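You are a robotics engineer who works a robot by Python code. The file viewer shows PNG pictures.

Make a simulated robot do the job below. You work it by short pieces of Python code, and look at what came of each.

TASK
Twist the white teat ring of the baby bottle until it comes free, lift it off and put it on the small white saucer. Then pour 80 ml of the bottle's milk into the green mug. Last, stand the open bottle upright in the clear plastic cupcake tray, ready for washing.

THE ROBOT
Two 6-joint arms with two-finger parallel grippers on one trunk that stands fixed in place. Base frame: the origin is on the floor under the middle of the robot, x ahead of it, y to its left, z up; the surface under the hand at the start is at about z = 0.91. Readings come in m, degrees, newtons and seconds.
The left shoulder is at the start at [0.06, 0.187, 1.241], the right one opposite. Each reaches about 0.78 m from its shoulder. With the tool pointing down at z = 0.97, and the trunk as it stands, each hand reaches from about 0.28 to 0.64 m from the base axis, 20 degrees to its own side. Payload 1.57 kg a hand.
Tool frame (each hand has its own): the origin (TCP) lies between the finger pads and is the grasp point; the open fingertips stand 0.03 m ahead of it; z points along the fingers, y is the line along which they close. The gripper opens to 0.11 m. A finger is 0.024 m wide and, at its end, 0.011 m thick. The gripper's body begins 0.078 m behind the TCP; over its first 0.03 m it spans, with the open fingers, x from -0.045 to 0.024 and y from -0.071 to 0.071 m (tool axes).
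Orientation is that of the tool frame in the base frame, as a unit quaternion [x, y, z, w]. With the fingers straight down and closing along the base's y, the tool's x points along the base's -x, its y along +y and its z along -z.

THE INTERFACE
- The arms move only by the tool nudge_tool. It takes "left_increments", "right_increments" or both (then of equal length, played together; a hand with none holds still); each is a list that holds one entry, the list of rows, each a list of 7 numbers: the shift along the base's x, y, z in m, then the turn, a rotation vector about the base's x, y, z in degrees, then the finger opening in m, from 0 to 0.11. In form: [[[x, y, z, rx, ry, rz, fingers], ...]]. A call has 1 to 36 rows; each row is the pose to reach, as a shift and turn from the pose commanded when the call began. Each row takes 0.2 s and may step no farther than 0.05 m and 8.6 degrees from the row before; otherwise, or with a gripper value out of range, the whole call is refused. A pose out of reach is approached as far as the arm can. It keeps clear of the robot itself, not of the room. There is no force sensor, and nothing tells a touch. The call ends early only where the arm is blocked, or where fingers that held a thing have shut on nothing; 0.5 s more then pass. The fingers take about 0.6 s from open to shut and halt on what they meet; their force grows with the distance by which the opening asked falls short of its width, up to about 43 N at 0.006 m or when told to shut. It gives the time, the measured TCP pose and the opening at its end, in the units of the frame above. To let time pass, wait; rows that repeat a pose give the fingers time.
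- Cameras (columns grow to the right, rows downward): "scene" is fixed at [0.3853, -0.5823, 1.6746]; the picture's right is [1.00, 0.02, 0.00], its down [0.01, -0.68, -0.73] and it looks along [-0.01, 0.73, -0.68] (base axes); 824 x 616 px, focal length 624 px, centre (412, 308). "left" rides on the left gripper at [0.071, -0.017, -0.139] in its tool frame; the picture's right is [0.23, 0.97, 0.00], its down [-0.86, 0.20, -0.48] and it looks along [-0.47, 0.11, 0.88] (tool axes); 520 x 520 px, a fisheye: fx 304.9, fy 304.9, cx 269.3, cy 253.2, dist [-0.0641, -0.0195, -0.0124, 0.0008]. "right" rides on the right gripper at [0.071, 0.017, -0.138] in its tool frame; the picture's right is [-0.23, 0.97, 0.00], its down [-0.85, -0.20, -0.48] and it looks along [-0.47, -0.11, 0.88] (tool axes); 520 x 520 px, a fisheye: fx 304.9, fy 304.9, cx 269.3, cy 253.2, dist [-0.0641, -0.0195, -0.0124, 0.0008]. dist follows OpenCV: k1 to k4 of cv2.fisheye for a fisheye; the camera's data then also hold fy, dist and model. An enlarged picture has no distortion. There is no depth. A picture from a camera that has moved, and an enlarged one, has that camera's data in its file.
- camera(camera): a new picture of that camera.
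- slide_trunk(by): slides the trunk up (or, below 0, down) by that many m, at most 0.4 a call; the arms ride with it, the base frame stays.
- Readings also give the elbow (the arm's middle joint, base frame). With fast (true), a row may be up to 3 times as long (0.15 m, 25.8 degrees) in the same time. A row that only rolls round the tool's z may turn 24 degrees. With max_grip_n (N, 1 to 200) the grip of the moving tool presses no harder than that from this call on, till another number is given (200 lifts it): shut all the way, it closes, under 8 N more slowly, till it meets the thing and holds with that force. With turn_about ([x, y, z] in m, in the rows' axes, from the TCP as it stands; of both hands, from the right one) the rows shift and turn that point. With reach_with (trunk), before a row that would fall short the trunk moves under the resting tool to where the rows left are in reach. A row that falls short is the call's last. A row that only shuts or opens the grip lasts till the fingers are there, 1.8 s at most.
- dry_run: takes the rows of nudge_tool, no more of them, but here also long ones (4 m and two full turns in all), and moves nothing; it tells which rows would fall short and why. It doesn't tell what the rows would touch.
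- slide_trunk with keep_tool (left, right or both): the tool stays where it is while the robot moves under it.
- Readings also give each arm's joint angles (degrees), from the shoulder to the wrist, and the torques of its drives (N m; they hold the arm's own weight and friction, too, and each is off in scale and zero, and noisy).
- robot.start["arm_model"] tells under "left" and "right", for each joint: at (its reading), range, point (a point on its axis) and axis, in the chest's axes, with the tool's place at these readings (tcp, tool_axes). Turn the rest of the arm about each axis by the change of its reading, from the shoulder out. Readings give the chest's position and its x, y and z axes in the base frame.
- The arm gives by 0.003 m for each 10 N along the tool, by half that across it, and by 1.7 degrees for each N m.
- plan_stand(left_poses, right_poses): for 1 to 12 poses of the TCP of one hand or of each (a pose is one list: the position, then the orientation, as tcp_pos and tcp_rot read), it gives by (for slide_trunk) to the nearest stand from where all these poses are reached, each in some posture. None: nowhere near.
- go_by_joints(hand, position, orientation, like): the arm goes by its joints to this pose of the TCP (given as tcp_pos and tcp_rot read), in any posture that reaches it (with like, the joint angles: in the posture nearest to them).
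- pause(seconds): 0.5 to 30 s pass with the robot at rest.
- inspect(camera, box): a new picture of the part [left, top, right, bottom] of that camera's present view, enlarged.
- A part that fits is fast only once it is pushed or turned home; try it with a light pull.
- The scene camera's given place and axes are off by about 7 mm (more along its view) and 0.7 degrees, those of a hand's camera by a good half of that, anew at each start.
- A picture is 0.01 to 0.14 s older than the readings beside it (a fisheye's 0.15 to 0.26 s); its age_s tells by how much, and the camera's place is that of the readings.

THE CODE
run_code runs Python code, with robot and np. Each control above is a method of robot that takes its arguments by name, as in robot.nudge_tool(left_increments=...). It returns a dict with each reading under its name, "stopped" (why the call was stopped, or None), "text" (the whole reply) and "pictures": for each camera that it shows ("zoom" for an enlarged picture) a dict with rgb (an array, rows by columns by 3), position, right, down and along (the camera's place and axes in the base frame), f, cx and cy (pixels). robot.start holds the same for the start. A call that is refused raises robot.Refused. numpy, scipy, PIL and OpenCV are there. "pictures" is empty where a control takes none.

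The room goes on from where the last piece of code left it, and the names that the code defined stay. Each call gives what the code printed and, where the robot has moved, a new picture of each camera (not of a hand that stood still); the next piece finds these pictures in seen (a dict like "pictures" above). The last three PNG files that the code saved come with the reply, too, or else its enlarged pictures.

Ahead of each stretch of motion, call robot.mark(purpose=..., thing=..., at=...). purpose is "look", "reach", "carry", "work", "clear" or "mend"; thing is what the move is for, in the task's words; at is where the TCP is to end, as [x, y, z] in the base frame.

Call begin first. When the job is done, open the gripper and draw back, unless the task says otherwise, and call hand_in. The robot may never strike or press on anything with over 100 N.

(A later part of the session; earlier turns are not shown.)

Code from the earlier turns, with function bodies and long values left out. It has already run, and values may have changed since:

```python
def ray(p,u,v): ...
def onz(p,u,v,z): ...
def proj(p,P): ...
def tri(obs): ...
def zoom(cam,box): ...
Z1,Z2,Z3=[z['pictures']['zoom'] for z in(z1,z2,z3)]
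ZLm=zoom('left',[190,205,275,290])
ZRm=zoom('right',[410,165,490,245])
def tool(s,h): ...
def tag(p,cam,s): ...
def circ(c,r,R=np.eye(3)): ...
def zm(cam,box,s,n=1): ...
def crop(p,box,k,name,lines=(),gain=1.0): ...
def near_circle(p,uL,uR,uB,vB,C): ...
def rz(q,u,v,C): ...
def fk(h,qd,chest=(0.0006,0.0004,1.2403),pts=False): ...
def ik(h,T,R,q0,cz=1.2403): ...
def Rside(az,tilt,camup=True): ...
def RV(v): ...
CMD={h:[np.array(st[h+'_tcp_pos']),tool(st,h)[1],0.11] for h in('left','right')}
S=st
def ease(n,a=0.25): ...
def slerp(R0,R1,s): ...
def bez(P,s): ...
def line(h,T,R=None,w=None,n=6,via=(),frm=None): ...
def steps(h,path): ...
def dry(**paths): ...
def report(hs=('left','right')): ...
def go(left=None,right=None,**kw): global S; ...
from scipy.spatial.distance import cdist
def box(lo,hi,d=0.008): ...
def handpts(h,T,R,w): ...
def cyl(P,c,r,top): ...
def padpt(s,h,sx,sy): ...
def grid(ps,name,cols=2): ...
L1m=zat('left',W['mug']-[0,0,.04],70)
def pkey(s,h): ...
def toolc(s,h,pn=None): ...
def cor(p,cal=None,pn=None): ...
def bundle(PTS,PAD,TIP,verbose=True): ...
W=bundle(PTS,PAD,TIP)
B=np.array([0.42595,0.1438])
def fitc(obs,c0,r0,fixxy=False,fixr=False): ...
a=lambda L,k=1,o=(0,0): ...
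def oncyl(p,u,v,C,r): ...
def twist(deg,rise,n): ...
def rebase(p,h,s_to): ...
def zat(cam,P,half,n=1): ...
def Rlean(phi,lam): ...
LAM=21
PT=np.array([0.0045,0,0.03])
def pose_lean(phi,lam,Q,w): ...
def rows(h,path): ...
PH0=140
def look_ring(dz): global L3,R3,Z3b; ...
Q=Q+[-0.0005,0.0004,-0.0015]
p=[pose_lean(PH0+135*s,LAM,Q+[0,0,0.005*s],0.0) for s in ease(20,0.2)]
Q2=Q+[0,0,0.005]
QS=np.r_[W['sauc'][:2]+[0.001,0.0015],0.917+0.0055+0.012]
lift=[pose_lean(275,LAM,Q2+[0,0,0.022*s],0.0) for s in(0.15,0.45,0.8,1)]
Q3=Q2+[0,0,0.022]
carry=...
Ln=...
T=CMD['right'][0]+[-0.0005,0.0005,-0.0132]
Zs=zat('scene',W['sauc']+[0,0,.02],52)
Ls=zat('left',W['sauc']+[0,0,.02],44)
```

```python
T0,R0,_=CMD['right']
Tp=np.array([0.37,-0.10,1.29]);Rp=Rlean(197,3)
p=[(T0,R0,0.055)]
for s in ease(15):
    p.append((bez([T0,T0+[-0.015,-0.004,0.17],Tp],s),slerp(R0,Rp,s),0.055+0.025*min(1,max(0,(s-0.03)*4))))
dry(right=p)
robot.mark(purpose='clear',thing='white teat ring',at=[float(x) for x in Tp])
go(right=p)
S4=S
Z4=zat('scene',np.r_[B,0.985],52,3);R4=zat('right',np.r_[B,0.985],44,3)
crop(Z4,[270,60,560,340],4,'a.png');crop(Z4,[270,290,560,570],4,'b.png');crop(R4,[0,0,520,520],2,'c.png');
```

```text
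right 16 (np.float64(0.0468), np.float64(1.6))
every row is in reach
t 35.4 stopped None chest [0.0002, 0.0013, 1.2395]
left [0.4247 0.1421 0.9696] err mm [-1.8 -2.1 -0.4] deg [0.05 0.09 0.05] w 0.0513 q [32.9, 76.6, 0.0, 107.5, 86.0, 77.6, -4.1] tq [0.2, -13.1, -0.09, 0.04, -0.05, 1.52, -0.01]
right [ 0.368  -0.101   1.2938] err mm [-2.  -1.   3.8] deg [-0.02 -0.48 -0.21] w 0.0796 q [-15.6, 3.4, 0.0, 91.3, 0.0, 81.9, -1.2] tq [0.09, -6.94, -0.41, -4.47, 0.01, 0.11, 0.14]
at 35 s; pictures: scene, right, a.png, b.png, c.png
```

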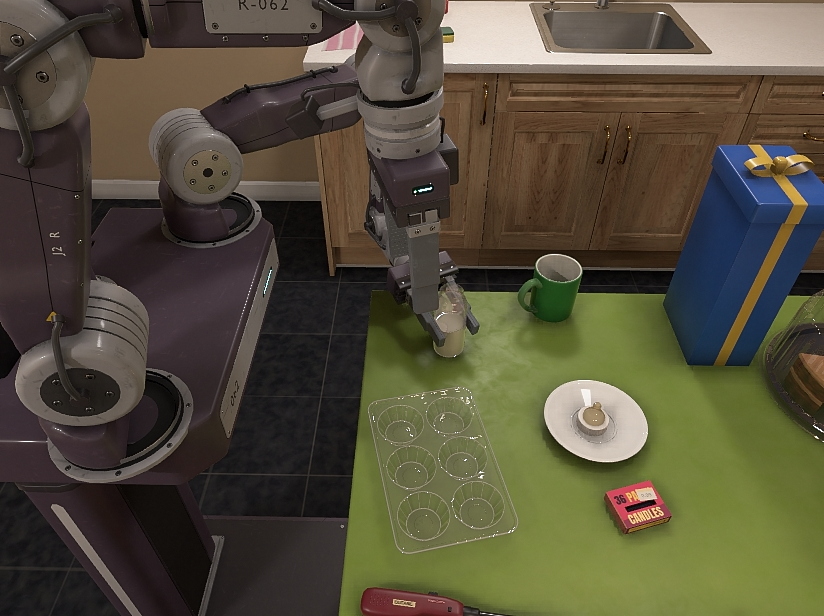

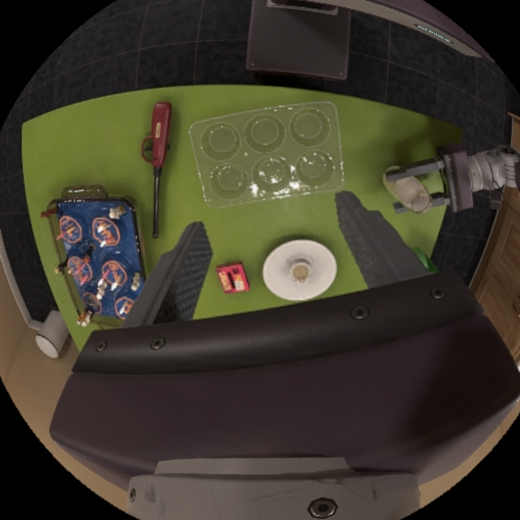

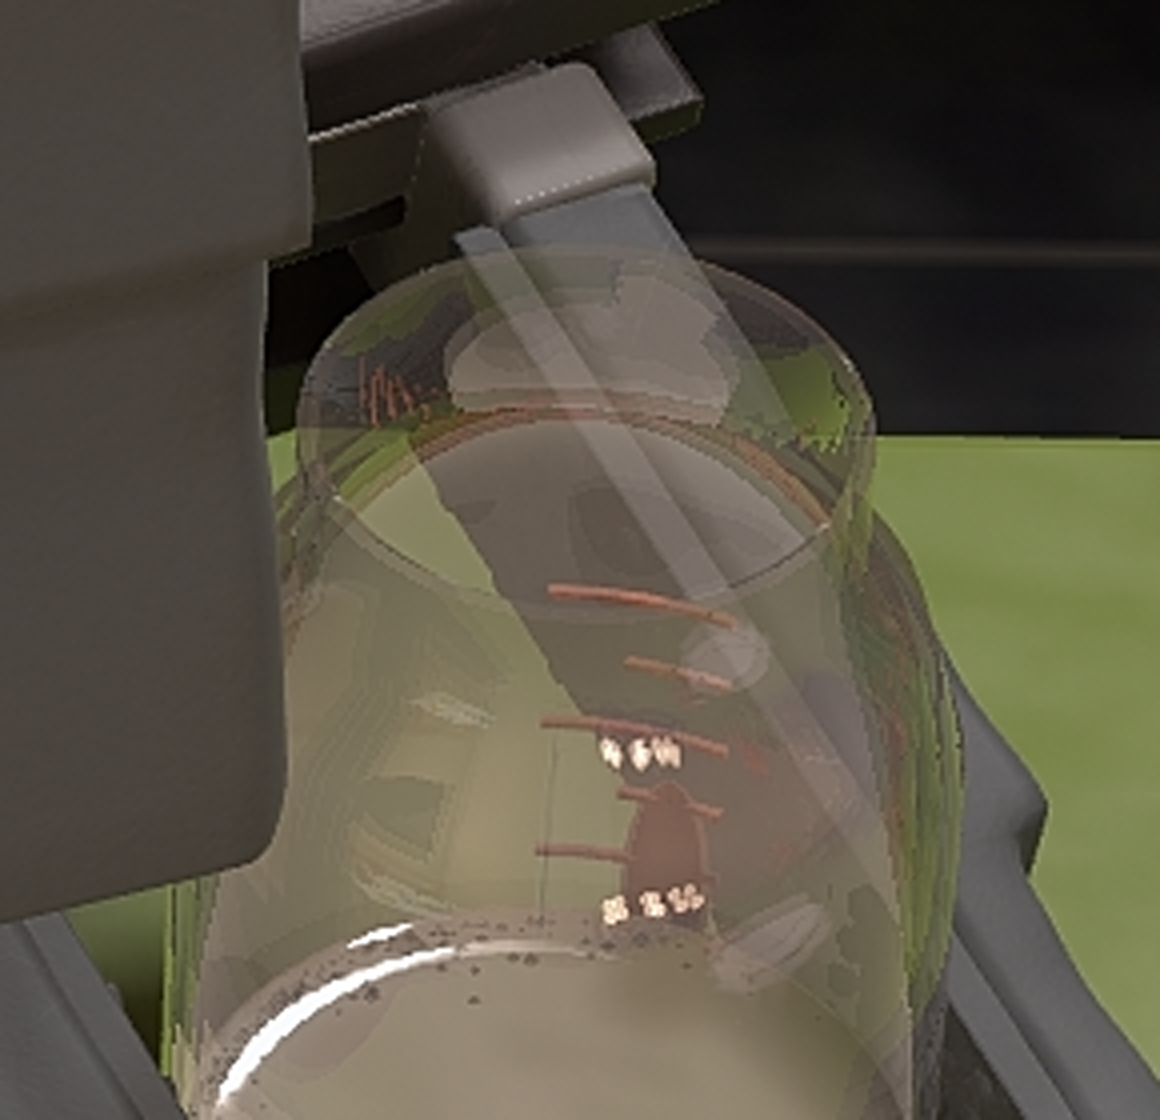

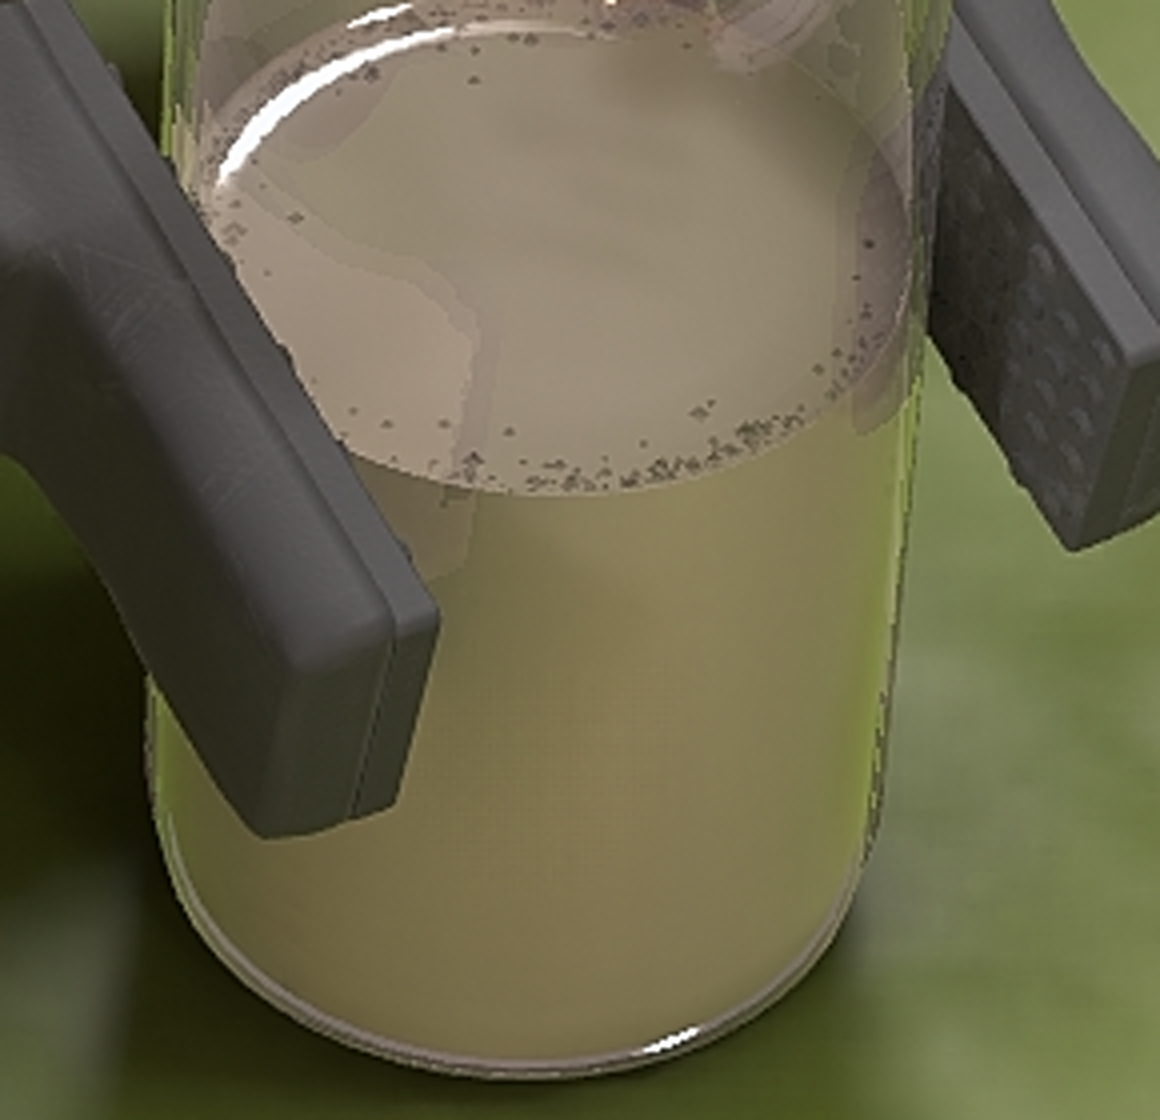

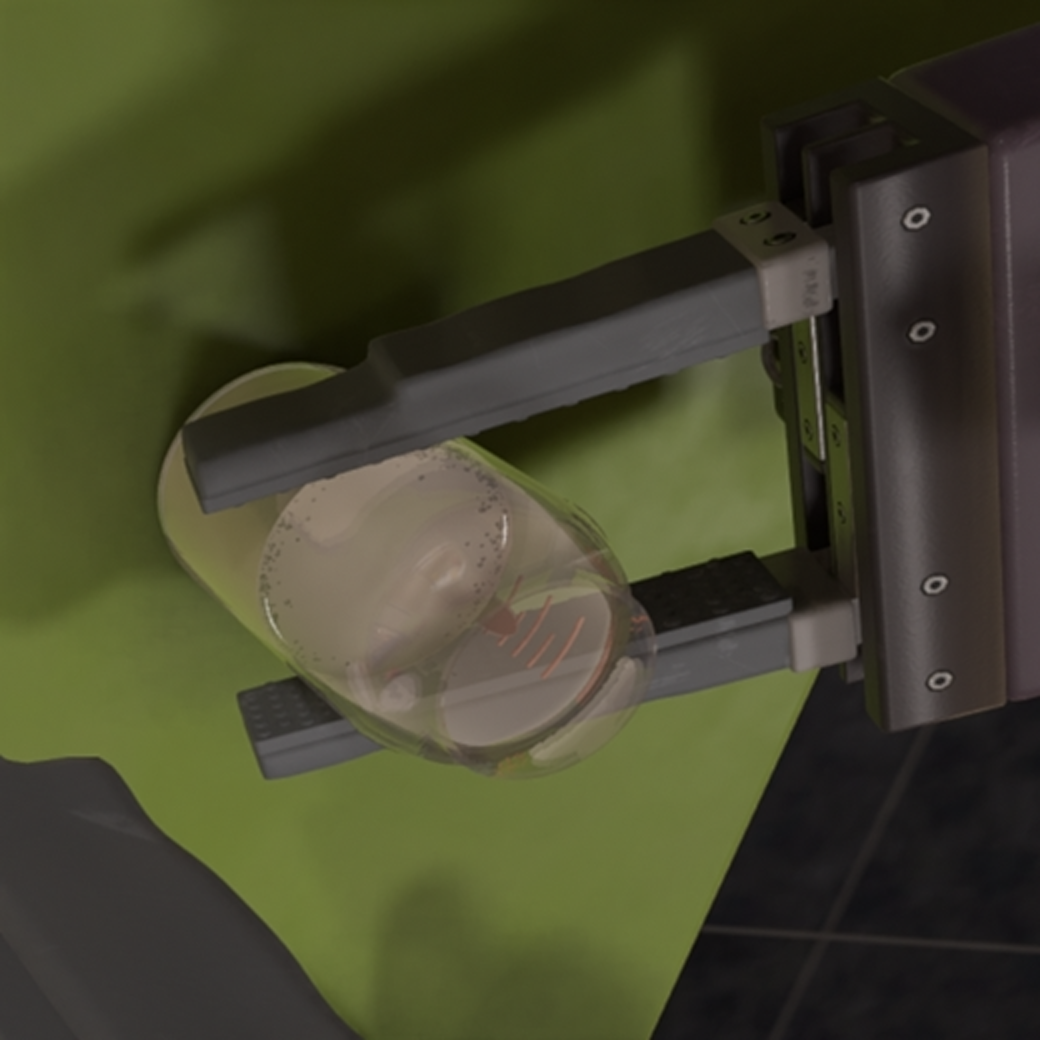

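```python
print('lip outer',fitc([(Z4,a([(299,410),(330,335),(420,268),(585,243),(720,265),(830,335),(875,425),(700,600),(570,621),(440,592)],4,(270,60))),(R4,a([(655,650),(640,700),(590,757),(525,779),(470,767),(640,607)],2))],np.r_[B,1.038],.019))
print('milk top',fitc([(Z4,a([(360,453),(450,482),(570,495),(700,476),(820,415),(895,320),(912,230)],4,(270,290))),(R4,a([(259,590),(272,530),(310,485),(500,485),(509,525),(285,652)],2))],np.r_[B,.97],.025))
print('base',fitc([(Z4,a([(165,855),(230,968),(370,1050),(530,1081),(700,1050),(820,962),(862,880)],4,(270,290))),(R4,a([(157,495),(180,560),(180,425),(230,380),(300,362)],2))],np.r_[B,.913],.025))
print('milk bot',fitc([(Z4,a([(175,845),(240,952),(380,1036),(530,1062),(700,1028),(810,945),(852,872)],4,(270,290)))],np.r_[.4255,.1432,.913],.0245,True))
for sx,sy,uv in[(1,1,(439,610)),(-1,1,(395,808)),(1,-1,(1128,368)),(-1,-1,(1072,551))]:
    P=padpt(S,'left',sx,sy);print((onz(cor(Z4),*a(uv,4,(270,290)),P[2])-P)*1000)
Bn=B+[-0.0012,-0.0012]
for L in[[(305,312),(268,495),(191,553),(120,705),(92,930)],[(848,475),(780,650),(803,725),(775,905),(712,1035)]]:
    print([rz(cor(Ln),u/2,v/2,Bn) for u,v in L])
print([rz(cor(Z4),*a(uv,4,(270,60)),np.array([.4255,.1432])) for uv in[(875,425),(872,503),(915,570),(945,660),(964,760),(957,900),(299,410),(298,475),(163,1040)]])
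```

```text
lip outer (array([0.425 , 0.1383, 1.0409, 0.0188]), 0.32)
milk top (array([0.4256, 0.1392, 0.9736, 0.0244]), 0.34)
base (array([0.4253, 0.138 , 0.9174, 0.0247]), 0.44)
milk bot (array([0.4255, 0.1432, 0.9131, 0.0244]), 0.27)
[0.8581 0.0686 0.    ]
[ 1.131  -0.2667  0.    ]
[ 0.695  -1.2636  0.    ]
[ 1.0505 -0.0309 -0.    ]
[(-0.0183, 1.0363), (-0.0183, 1.0243), (-0.0229, 1.0194), (-0.0262, 1.0072), (-0.0256, 0.9868)]
[(0.0197, 1.0365), (0.0201, 1.0246), (0.0237, 1.0205), (0.0274, 1.0075), (0.0274, 0.9951)]
[(0.0183, 1.0383), (0.0185, 1.0315), (0.0216, 1.026), (0.0241, 1.0183), (0.0258, 1.0096), (0.0261, 0.9968), (-0.0193, 1.037), (-0.0192, 1.0313), (-0.0269, 0.9797)]
at 35 s; pictures: none, as the robot has not moved
```

```python
Bc=np.array([.4255,.1432])
print('lip',fitc([(Z4,a([(299,410),(330,335),(420,268),(585,243),(720,265),(830,335),(875,425),(700,600),(570,621),(440,592)],4,(270,60)))],np.r_[Bc,1.038],.019,True))
print('milk top',fitc([(Z4,a([(360,453),(450,482),(570,495),(700,476),(820,415),(895,320),(912,230)],4,(270,290)))],np.r_[Bc,.97],.0248,True,True))
print('base',fitc([(Z4,a([(165,855),(230,968),(370,1050),(530,1081),(700,1050),(820,962),(862,880)],4,(270,290)))],np.r_[Bc,.913],.025,True))
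# inner profile, height above inner floor
HP=np.array([0,.015,.057,.094,.106,.111,.1242]);RP=np.array([.0244,.0246,.0250,.0251,.0219,.0177,.0177]);HL=HP[-1];RLIP=RP[-1]
hs=(np.arange(621)+.5)*HL/621;rs=np.interp(hs,HP,RP);dh=HL/621
def vup(h): return float((np.pi*rs**2*(hs<h)).sum()*dh*1e6)
def vtilt(th,head=0):
    t=np.radians(th);lev=HL*np.cos(t)-RLIP*np.sin(t)+head
    x=np.clip((hs*np.cos(t)-lev)/np.sin(t)/rs,-1,1)
    return float((rs**2*(np.arccos(x)-x*np.sqrt(1-x*x))).sum()*dh*1e6)
print('V0',vup(.0570))
for th in(60,65,68,70,72,74,76,78,80,82,84,85,86,87,88,89,90,92):print(th,round(vtilt(th),1),round(vtilt(th,.001),1),round(vtilt(th,.002),1))
```

```text
lip (array([0.4255, 0.1432, 1.0364, 0.0189]), 0.3)
milk top (array([0.4255, 0.1432, 0.9698, 0.0248]), 0.18)
base (array([0.4255, 0.1432, 0.9119, 0.0251]), 0.25)
V0 109.44064727634166
60 174.4 177.6 180.6
65 160.3 164.1 167.8
68 149.0 153.3 157.5
70 139.7 144.4 149.0
72 128.5 133.7 138.9
74 116.0 121.4 126.8
76 102.9 108.4 113.9
78 89.6 95.0 100.6
80 76.3 81.7 87.2
82 63.2 68.5 73.9
84 50.7 55.7 60.9
85 44.6 49.5 54.6
86 38.7 43.5 48.5
87 33.1 37.7 42.5
88 27.7 32.1 36.8
89 22.6 26.8 31.2
90 17.8 21.7 26.0
92 9.6 12.9 16.5
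at 35 s; pictures: none, as the robot has not moved
```

```python
TL0=np.array([.4256,.1420,.9696]);RL0=tool(S4,'left')[1]
OFFL=CMD['left'][0]-TL0; dRL=CMD['left'][1]@RL0.T
LIPC=np.r_[Bc,1.0368]-TL0; BASEC=np.r_[Bc,.9123]-TL0   # in base axes at the grasp
AZ0=-62
def rotb(az,th):
    u=np.array([np.cos(np.radians(az)),np.sin(np.radians(az)),0]);return RV(-u*th)@RV([0,0,az-AZ0])
fw0=np.array([np.cos(np.radians(AZ0+90)),np.sin(np.radians(AZ0+90)),0])
AZP=-45;fw=RV([0,0,AZP-AZ0])@fw0
def pour_pose(th):
    Rb=rotb(AZP,th);lip=np.r_[W['mug'][:2],np.interp(th,[0,45,62,75,90],[1.15,1.075,1.049,1.036,1.028])]-np.interp(th,[0,45,62,72],[.03,.018,.010,.008])*fw
    return (lip-Rb@(LIPC+RLIP*fw0)+OFFL,dRL@Rb@RL0,0.0)
def bottlepts(T,R):
    Rb=R@RL0.T;P=[]
    for h,r in[(0,.0255),(.02,.026),(.04,.0263),(.05,.0263),(.06,.0265),(.07,.0265),(.08,.0265),(.09,.0265),(.096,.0265),(.107,.0233),(.112,.019),(.1245,.019)]:P.append(circ(BASEC+[0,0,h],r)[::4])
    return np.vstack(P)@Rb.T+T
hd=np.array([np.cos(np.radians(206)),np.sin(np.radians(206)),0])
MUG=np.vstack([circ(W['mug']-[0,0,d],.040) for d in(-.001,.01,.03,.05)]+[np.array([np.r_[W['mug'][:2],.960]+hd*(.042+.038*np.cos(t))+[0,0,.040*np.sin(t)]+np.cross(hd,[0,0,1])*s for t in np.linspace(-1.57,1.57,30) for s in(-.008,0,.008)])])
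T0,R0,_=CMD['left'];Te,Re,_=pour_pose(62)
path=[]
N=22
for i,s in enumerate(ease(N,0.3)):
    t=(i+1)/N;x=np.clip((t-0.22)/0.78,0,1);th=62*(3*x*x-2*x**3)
    path.append((bez([T0,T0+[0,0,0.075],Te-0.04*fw+[0,0,0.015],Te],s),dRL@rotb(AZ0+(AZP-AZ0)*s,th)@RL0,0.0))
q=S['left_joint angles']
for ps in path[::2]+[pour_pose(t) for t in(62,70,75,80,85,90,93)]:
    T,R=ps[0]-OFFL,ps[1];Hp=handpts('left',T,R,.052);Bp=bottlepts(T,R);q,e=ik('left',T,R,q)
    print(T,'hand-mug',cdist(Hp,MUG).min().round(3),'bottle-mug',cdist(Bp,MUG).min().round(3),'zmin',Hp[:,2].min().round(3),Bp[:,2].min().round(3),q.round(0),round(e,3))
dry(left=path+[pour_pose(t) for t in(70,75,80,85,90,93)])
```

```text
[0.4256 0.142  0.9707] hand-mug 0.084 bottle-mug 0.103 zmin 0.943 0.913 [ 33.  77.   0. 107.  86.  78.  -4.] 0.0
[0.4262 0.1421 0.9791] hand-mug 0.084 bottle-mug 0.102 zmin 0.951 0.922 [ 33.  75.   0. 109.  87.  78.  -4.] 0.0
[0.4299 0.1427 0.9941] hand-mug 0.082 bottle-mug 0.099 zmin 0.966 0.937 [ 33.  72.   0. 112.  88.  78.  -4.] 0.0
[0.4409 0.1446 1.0121] hand-mug 0.077 bottle-mug 0.091 zmin 0.981 0.954 [ 32.  68.   0. 113.  90.  78.   1.] 0.0
[0.4587 0.1481 1.0263] hand-mug 0.066 bottle-mug 0.08 zmin 0.988 0.966 [ 31.  66.   0. 112.  91.  78.  11.] 0.0
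[0.4803 0.153  1.0353] hand-mug 0.052 bottle-mug 0.068 zmin 0.987 0.973 [ 30.  66.   0. 108.  92.  78.  26.] 0.0
[0.5033 0.1594 1.0397] hand-mug 0.036 bottle-mug 0.055 zmin 0.981 0.977 [ 29.  67.   0. 102.  92.  79.  41.] 0.0
[0.5254 0.1672 1.0403] hand-mug 0.021 bottle-mug 0.041 zmin 0.974 0.98 [28. 69.  0. 95. 92. 80. 56.] 0.0
[0.5427 0.1755 1.0381] hand-mug 0.009 bottle-mug 0.029 zmin 0.966 0.981 [28. 72.  0. 88. 92. 81. 70.] 0.0
[0.552  0.1816 1.0354] hand-mug 0.002 bottle-mug 0.02 zmin 0.961 0.982 [29. 75.  0. 84. 93. 82. 79.] 0.0
[0.5557 0.1849 1.0337] hand-mug 0.001 bottle-mug 0.015 zmin 0.958 0.984 [29. 76.  0. 82. 93. 83. 84.] 0.0
[0.5561 0.1853 1.0335] hand-mug 0.001 bottle-mug 0.014 zmin 0.958 0.984 [29. 76.  0. 82. 93. 83. 85.] 0.0
[0.5562 0.1854 1.0351] hand-mug 0.001 bottle-mug 0.012 zmin 0.959 0.991 [29. 77.  0. 80. 93. 84. 93.] 0.0
[0.5563 0.1855 1.0362] hand-mug 0.001 bottle-mug 0.011 zmin 0.96 0.996 [29. 78.  0. 79. 93. 85. 98.] 0.0
[0.5565 0.1857 1.0396] hand-mug 0.002 bottle-mug 0.011 zmin 0.965 1.004 [ 29.  78.   0.  78.  93.  87. 104.] 0.0
[0.5571 0.1862 1.0429] hand-mug 0.003 bottle-mug 0.012 zmin 0.97 1.012 [ 29.  79.   0.  78.  93.  88. 109.] 0.0
[0.558  0.1872 1.0462] hand-mug 0.005 bottle-mug 0.012 zmin 0.975 1.019 [ 29.  79.   0.  77.  93.  88. 114.] 0.0
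[0.5588 0.1879 1.0497] hand-mug 0.008 bottle-mug 0.014 zmin 0.976 1.021 [ 29.  79.   0.  77.  94.  89. 117.] 0.0
left 28 (np.float64(0.0122), np.float64(8.0))
every row is in reach
at 35 s; pictures: scene
```

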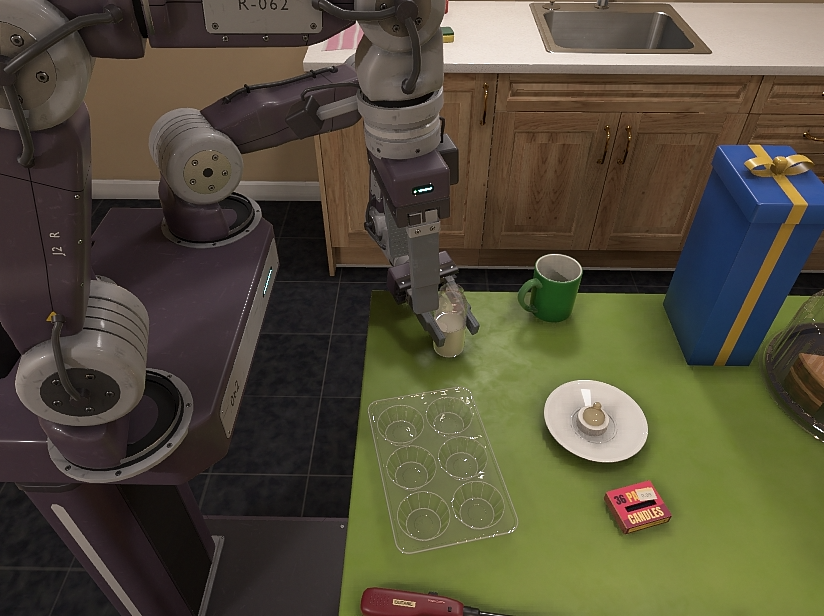

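```python
hd=np.array([np.cos(np.radians(208)),np.sin(np.radians(208)),0])
HND=np.array([np.r_[W['mug'][:2],.962]+hd*(.042+.035*np.cos(t))+[0,0,.037*np.sin(t)]+np.cross(hd,[0,0,1])*s for t in np.linspace(-1.57,1.57,30) for s in(-.006,0,.006)])
MUG=np.vstack([circ(W['mug']-[0,0,d],.040) for d in(-.001,.01,.03,.05)]+[HND])
grid([crop(Z2,[150,50,670,570],1,None,[HND[1::3]]),crop(ZLm,[0,0,520,520],1,None,[HND[1::3]]),crop(L1m,[0,0,520,520],1,None,[HND[1::3]]),crop(ZRm,[0,0,520,520],1,None,[HND[1::3]])],'a.png')
for AZP in(-62,-50,-40,-30,-20,-10,0):
    fw=RV([0,0,AZP-AZ0])@fw0;out=[]
    for th in(62,75,88):
        ps=pour_pose(th)
        for up in(0,.008):
            T,R=ps[0]-OFFL+[0,0,up],ps[1];out.append(cdist(handpts('left',T,R,.052),MUG).min().round(3))
    q,e=ik('left',T,R,[29,79,0,78,93,88,109]);print(AZP,np.array(out),q.round(0),round(e,3))
```

```text
-62 [0.002 0.004 0.002 0.006 0.005 0.012] [ 31.  90.   0.  45.  79. 100. 132.] 0.0
-50 [0.001 0.004 0.    0.006 0.005 0.012] [ 30.  80.   0.  71.  88.  91. 117.] 0.0
-40 [0.001 0.004 0.001 0.007 0.005 0.012] [ 28.  76.   0.  85.  99.  86. 107.] 0.0
-30 [0.002 0.004 0.002 0.008 0.006 0.013] [ 24.  73.   0.  96. 113.  85.  99.] 0.0
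-20 [0.003 0.004 0.002 0.008 0.008 0.014] [ 19.  71.   0. 103. 129.  86.  93.] 0.0
-10 [0.005 0.004 0.005 0.011 0.01  0.012] [ 13.  71.   0. 108. 145.  88.  89.] 0.0
0 [0.005 0.004 0.005 0.007 0.002 0.005] [  5.  70.   0. 109. 163.  89.  88.] 0.0
at 35 s; pictures: a.png
```

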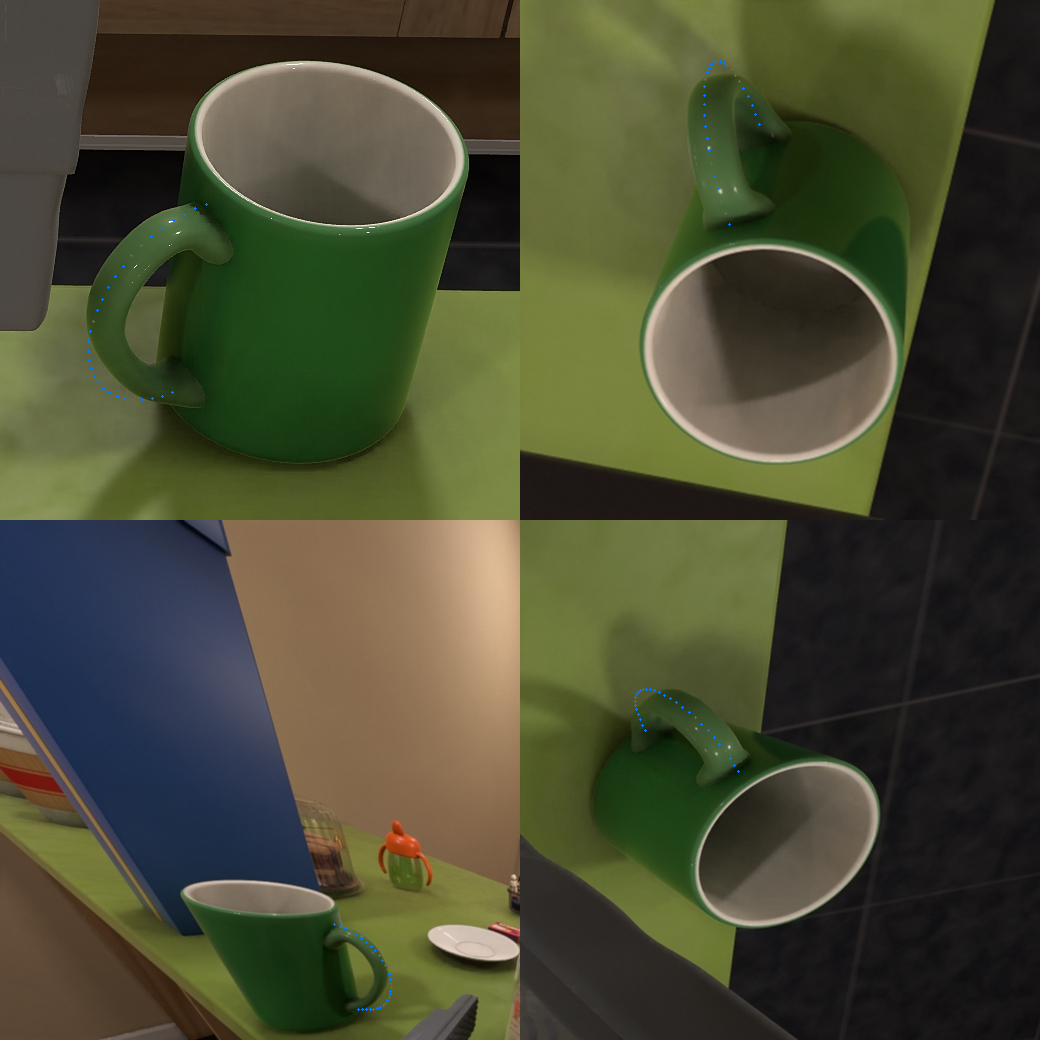

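```python
AZP=-48;fw=RV([0,0,AZP-AZ0])@fw0;ADJ=np.zeros(3)
def pour_pose(th):
    Rb=rotb(AZP,th);lip=np.r_[W['mug'][:2],np.interp(th,[0,45,62,75,90],[1.15,1.09,1.066,1.049,1.035])]-np.interp(th,[0,45,62,72],[.03,.018,.010,.008])*fw
    return (lip-Rb@(LIPC+RLIP*fw0)+OFFL+ADJ,dRL@Rb@RL0,0.0)
T0,R0,_=CMD['left'];Te,Re,_=pour_pose(62)
path=[];N=21
for i,s in enumerate(ease(N,0.25)):
    t=(i+1)/N;x=np.clip((t-0.22)/0.78,0,1);th=62*(3*x*x-2*x**3)
    path.append((bez([T0,T0+[0,0,0.085],Te-0.04*fw+[0,0,0.015],Te],s),dRL@rotb(AZ0+(AZP-AZ0)*s,th)@RL0,0.0))
cl=[(cdist(handpts('left',p[0]-OFFL,p[1],.052),MUG).min(),cdist(bottlepts(p[0]-OFFL,p[1]),MUG).min()) for p in path+[pour_pose(t) for t in(70,75,80,85,90)]]
print(np.min(cl,0));assert np.min(cl)>0.009
robot.mark(purpose='carry',thing='baby bottle',at=[float(x) for x in Te])
go(left=path)
def bcirc(h,r,s=None):
    T,R=tool(s or S,'left');return circ(BASEC+[0,0,h],r)@(R@RL0.T).T+T
def look_pour():
    global ZP,LP
    T,R=tool(S,'left');ax=R@RL0.T@[0,0,1];print('tilt',np.degrees(np.arccos(ax[2])))
    ZP=zat('scene',np.array([.575,.21,1.02]),52,2);LP=zat('left',bcirc(.09,0)[0],125)
    crop(ZP,[0,0,824,616],1.6,'a.png',[bcirc(0,.025),bcirc(.1245,.019),circ(W['mug'],.036)])
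    crop(LP,[0,0,520,520],2,'b.png')
look_pour()
```

```text
[0.0094 0.019 ]
t 39.8 stopped None chest [0.0006, 0.0014, 1.2395]
left [0.5549 0.1895 1.0515] err mm [ 0.7 -0.9  0.6] deg [ 0.14 -0.27  0.18] w 0.0513 q [29.5, 73.8, 0.0, 80.9, 89.3, 84.2, 87.7] tq [-0.12, -15.43, -0.23, -2.39, 0.82, 1.65, -0.08]
right [ 0.3681 -0.1008  1.2937] err mm [-1.9 -0.8  3.7] deg [-0.03 -0.48 -0.1 ] w 0.0796 q [-15.6, 3.4, 0.0, 91.3, 0.0, 81.9, -1.2] tq [0.06, -7.12, -0.39, -4.33, 0.01, 0.02, 0.14]
tilt 61.67332009740523
at 40 s; pictures: scene, left, a.png, b.png
```

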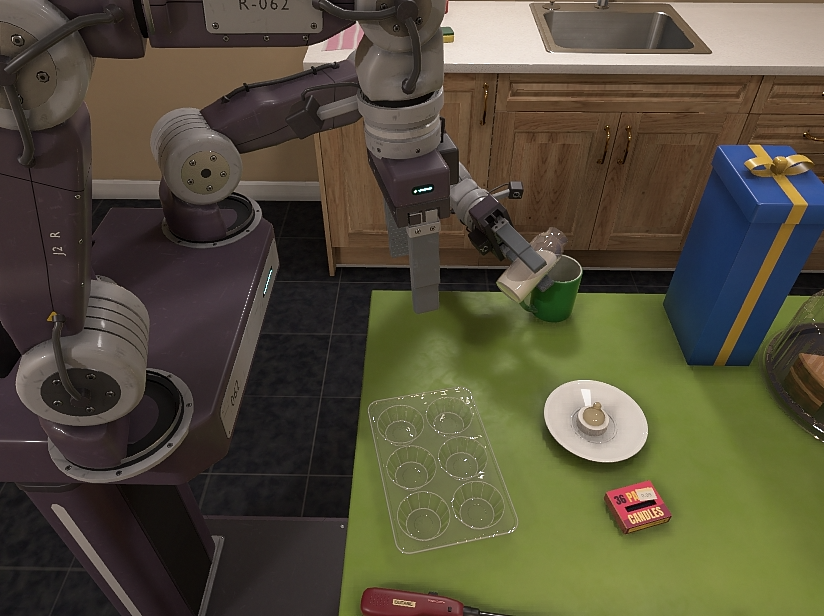

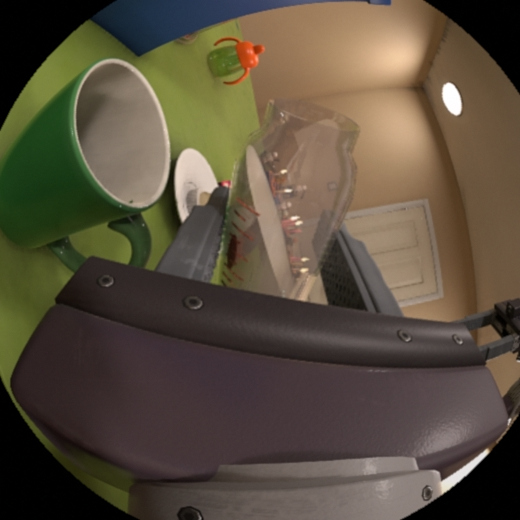

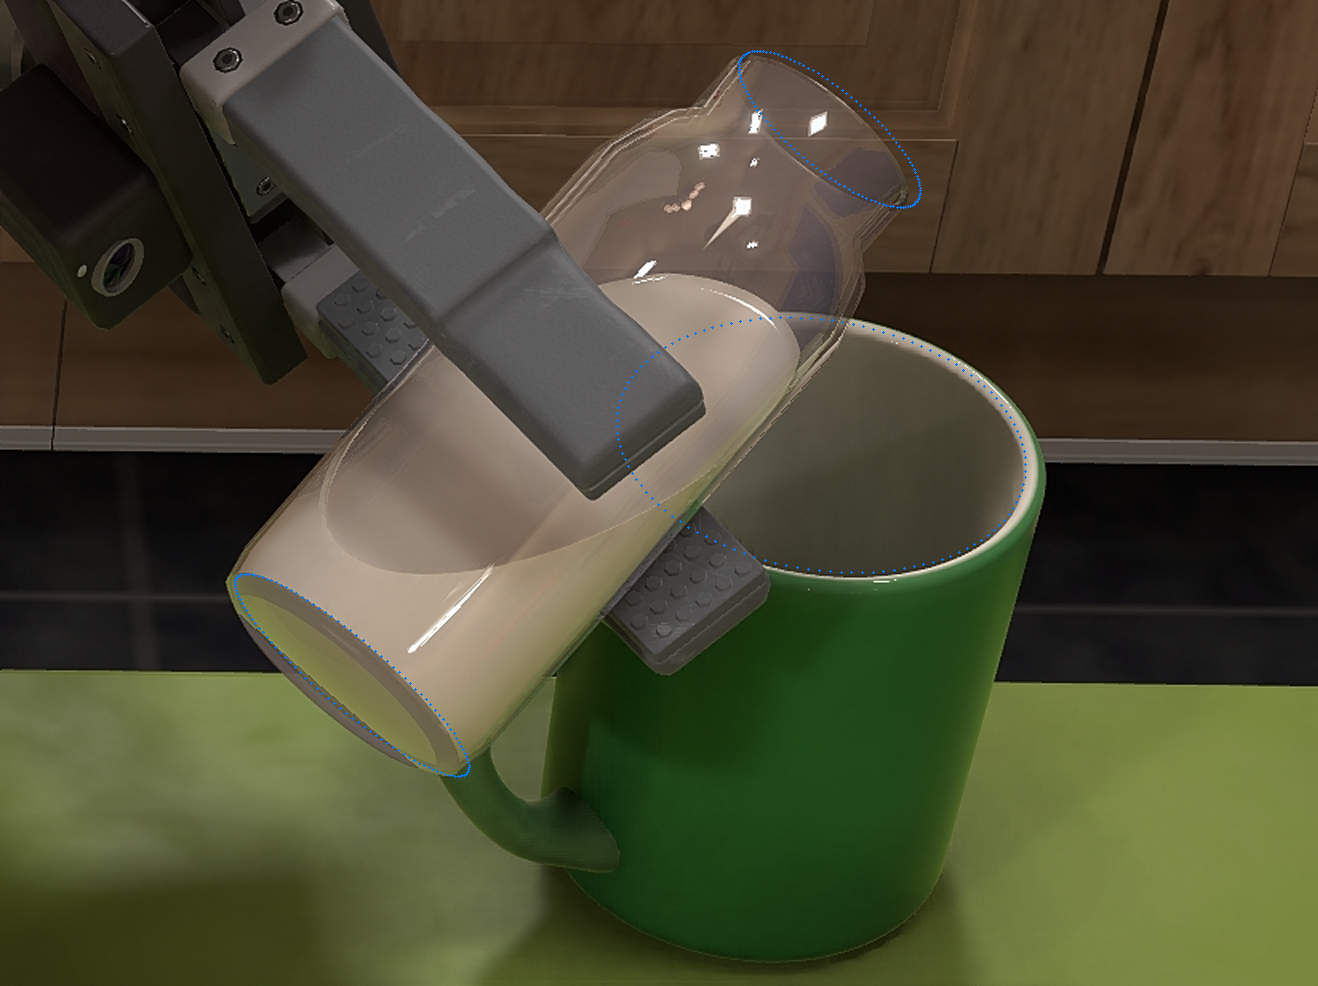

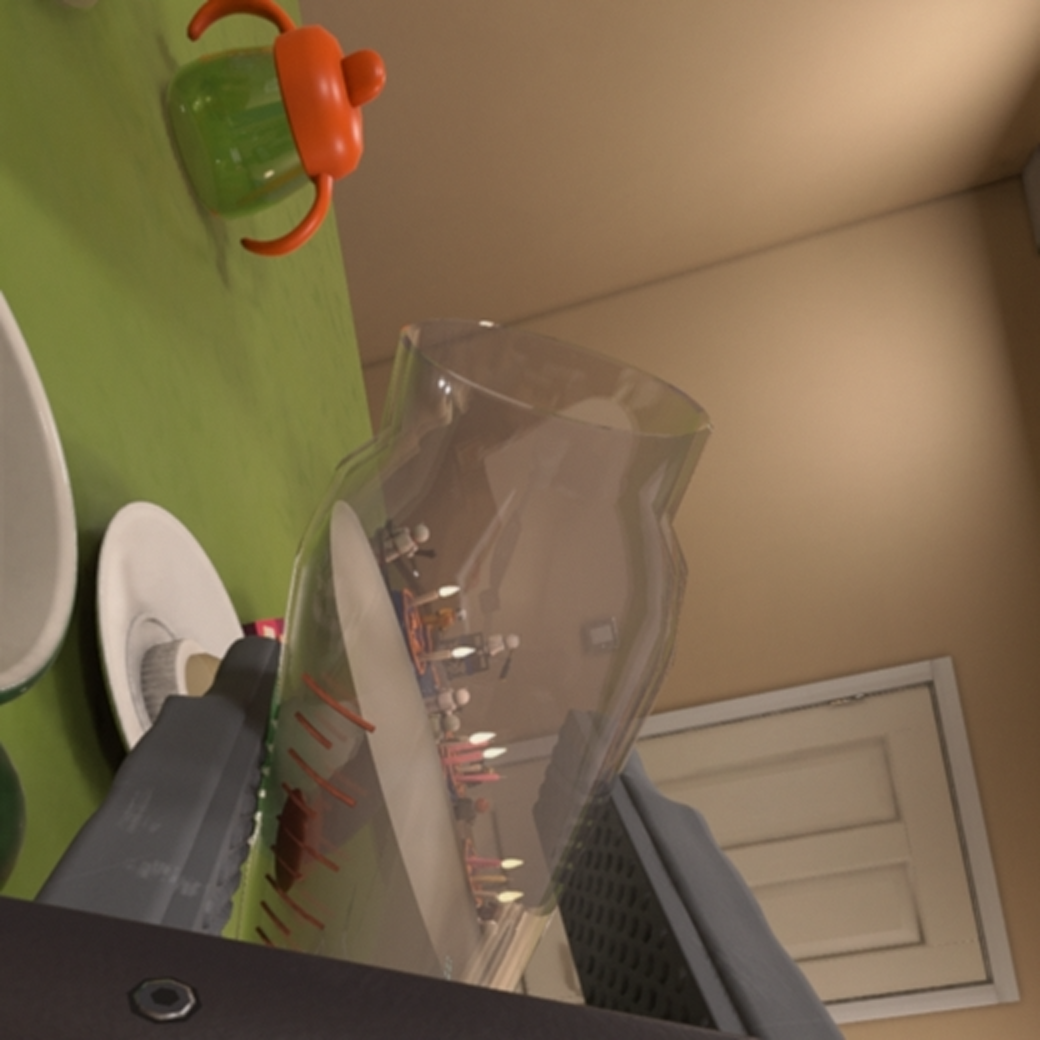

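```python
def bframe(s,shift=np.zeros(3)):
    T,R=tool(s,'left');Rb=R@RL0.T;return T+Rb@(LIPC-[0,0,HL])+shift,Rb
def waterline(s,head,shift=np.zeros(3)):
    O,Rb=bframe(s,shift);ax=Rb[:,2];dn=np.array([0,0,-1.])+ax*ax[2];dn/=np.linalg.norm(dn);sd=np.cross(ax,dn);t=np.arccos(ax[2])
    lev=HL*np.cos(t)-RLIP*np.sin(t)+head;hh=np.linspace(0,HL,1500);rr=np.interp(hh,HP,RP)
    x=(hh*np.cos(t)-lev)/np.sin(t);m=abs(x)<rr;y=np.sqrt(rr[m]**2-x[m]**2)
    C=O+hh[m,None]*ax+x[m,None]*dn
    return np.vstack([C+y[:,None]*sd,(C-y[:,None]*sd)[::-1]]),np.degrees(t)
def fitlevel(p,uv,shift=np.zeros(3)):
    best=[]
    for head in np.arange(-.025,.008,.0001):
        L,th=waterline(p['s'],head,shift)
        if len(L)<10:continue
        best.append((np.sqrt((cdist(uv,proj(cor(p),L)).min(1)**2).mean()),head))
    e,head=min(best);print('tilt %.2f head %.1f mm  rms %.1f px  V %.1f'%(th,head*1000,e,vtilt(th,head)));return head
sh=np.array([-.0008,-.0002,-.0002])
h1=fitlevel(ZP,a([(322,495),(335,545),(380,570),(450,573),(540,555),(620,522),(700,478),(798,345),(760,298),(680,274),(610,283),(345,437),(385,397)],1.6),sh)
shL=tool(S,'left')[1]@RL0.T@np.r_[(Bn+[-.0007,-.0004])-np.array(S4['left_tcp_pos'][:2])-LIPC[:2],0]
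h2=fitlevel(LP,a([(331,530),(337,610),(360,705),(395,830),(440,960),(355,515),(385,590),(420,700),(460,850)],2),shL)
crop(ZP,[0,0,824,616],1.6,'a.png',[waterline(S,h1,sh)[0][::25],bcirc(.1245,.019)+sh,bcirc(0,.025)+sh]);crop(LP,[0,0,520,520],2,'b.png',[waterline(S,h2,shL)[0][::25],bcirc(.1245,.019)+shL]);
```

```text
tilt 61.67 head -16.1 mm  rms 4.3 px  V 110.6
tilt 61.67 head -15.8 mm  rms 1.1 px  V 111.8
at 40 s; pictures: a.png, b.png
```

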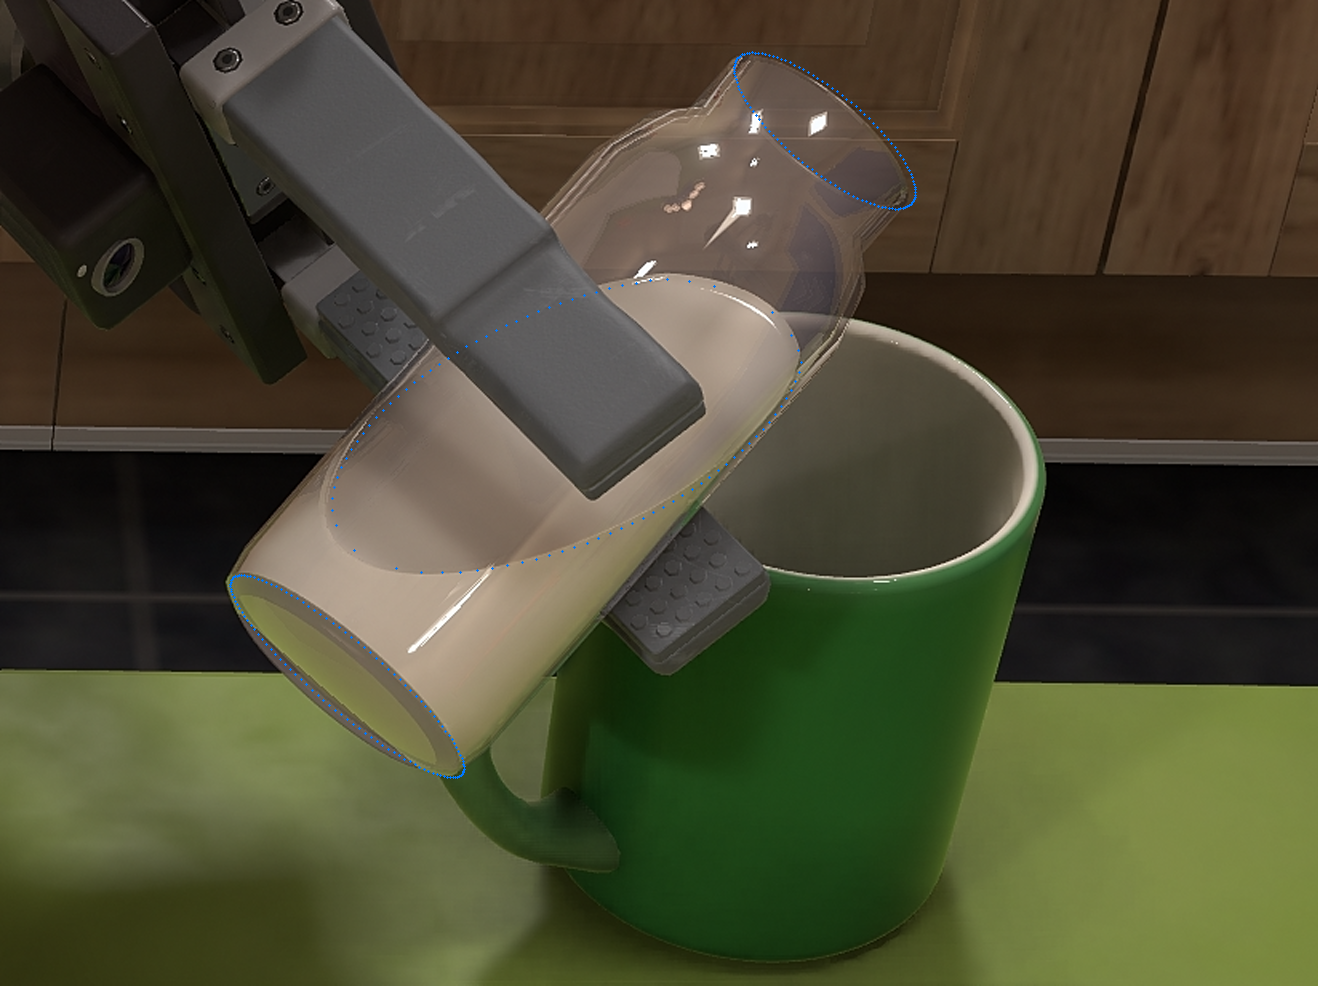

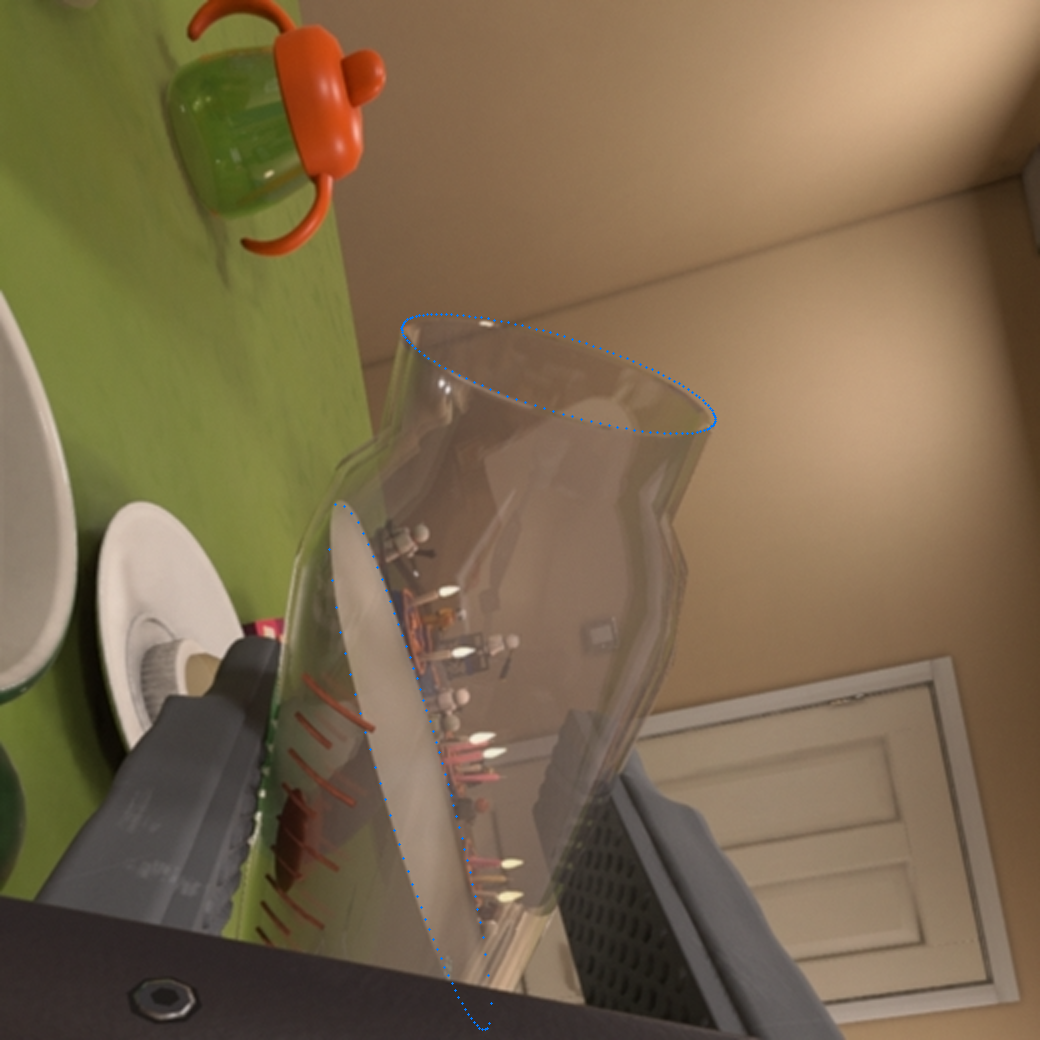

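```python
SHB=RL0@tool(S,'left')[1].T@shL
ths=[63,65,67,69,71,72.5,73.7]+list(np.linspace(74.6,85.5,16))
robot.mark(purpose='work',thing='milk into the green mug',at=[float(x) for x in pour_pose(88)[0]])
go(left=[pour_pose(t) for t in ths])
look_pour()
LM=zat('left',W['mug'],125);crop(LM,[0,0,520,520],2,'c.png');
```

```text
t 44.7 stopped None chest [0.0007, 0.0014, 1.2395]
left [0.5541 0.1906 1.0537] err mm [-1.2 -0.8  1.3] deg [-0.03 -0.39 -0.02] w 0.0511 q [29.8, 78.1, 0.0, 75.4, 89.8, 89.3, 111.9] tq [0.26, -15.02, -0.23, -2.19, 0.68, 1.62, -0.04]
right [ 0.3682 -0.1008  1.2937] err mm [-1.8 -0.8  3.7] deg [-0.03 -0.48 -0.1 ] w 0.0796 q [-15.6, 3.4, 0.0, 91.3, 0.0, 81.9, -1.2] tq [0.03, -7.43, -0.44, -4.25, -0.01, 0.01, 0.15]
tilt 85.19484577446853
at 46 s; pictures: scene, left, a.png, b.png, c.png
```

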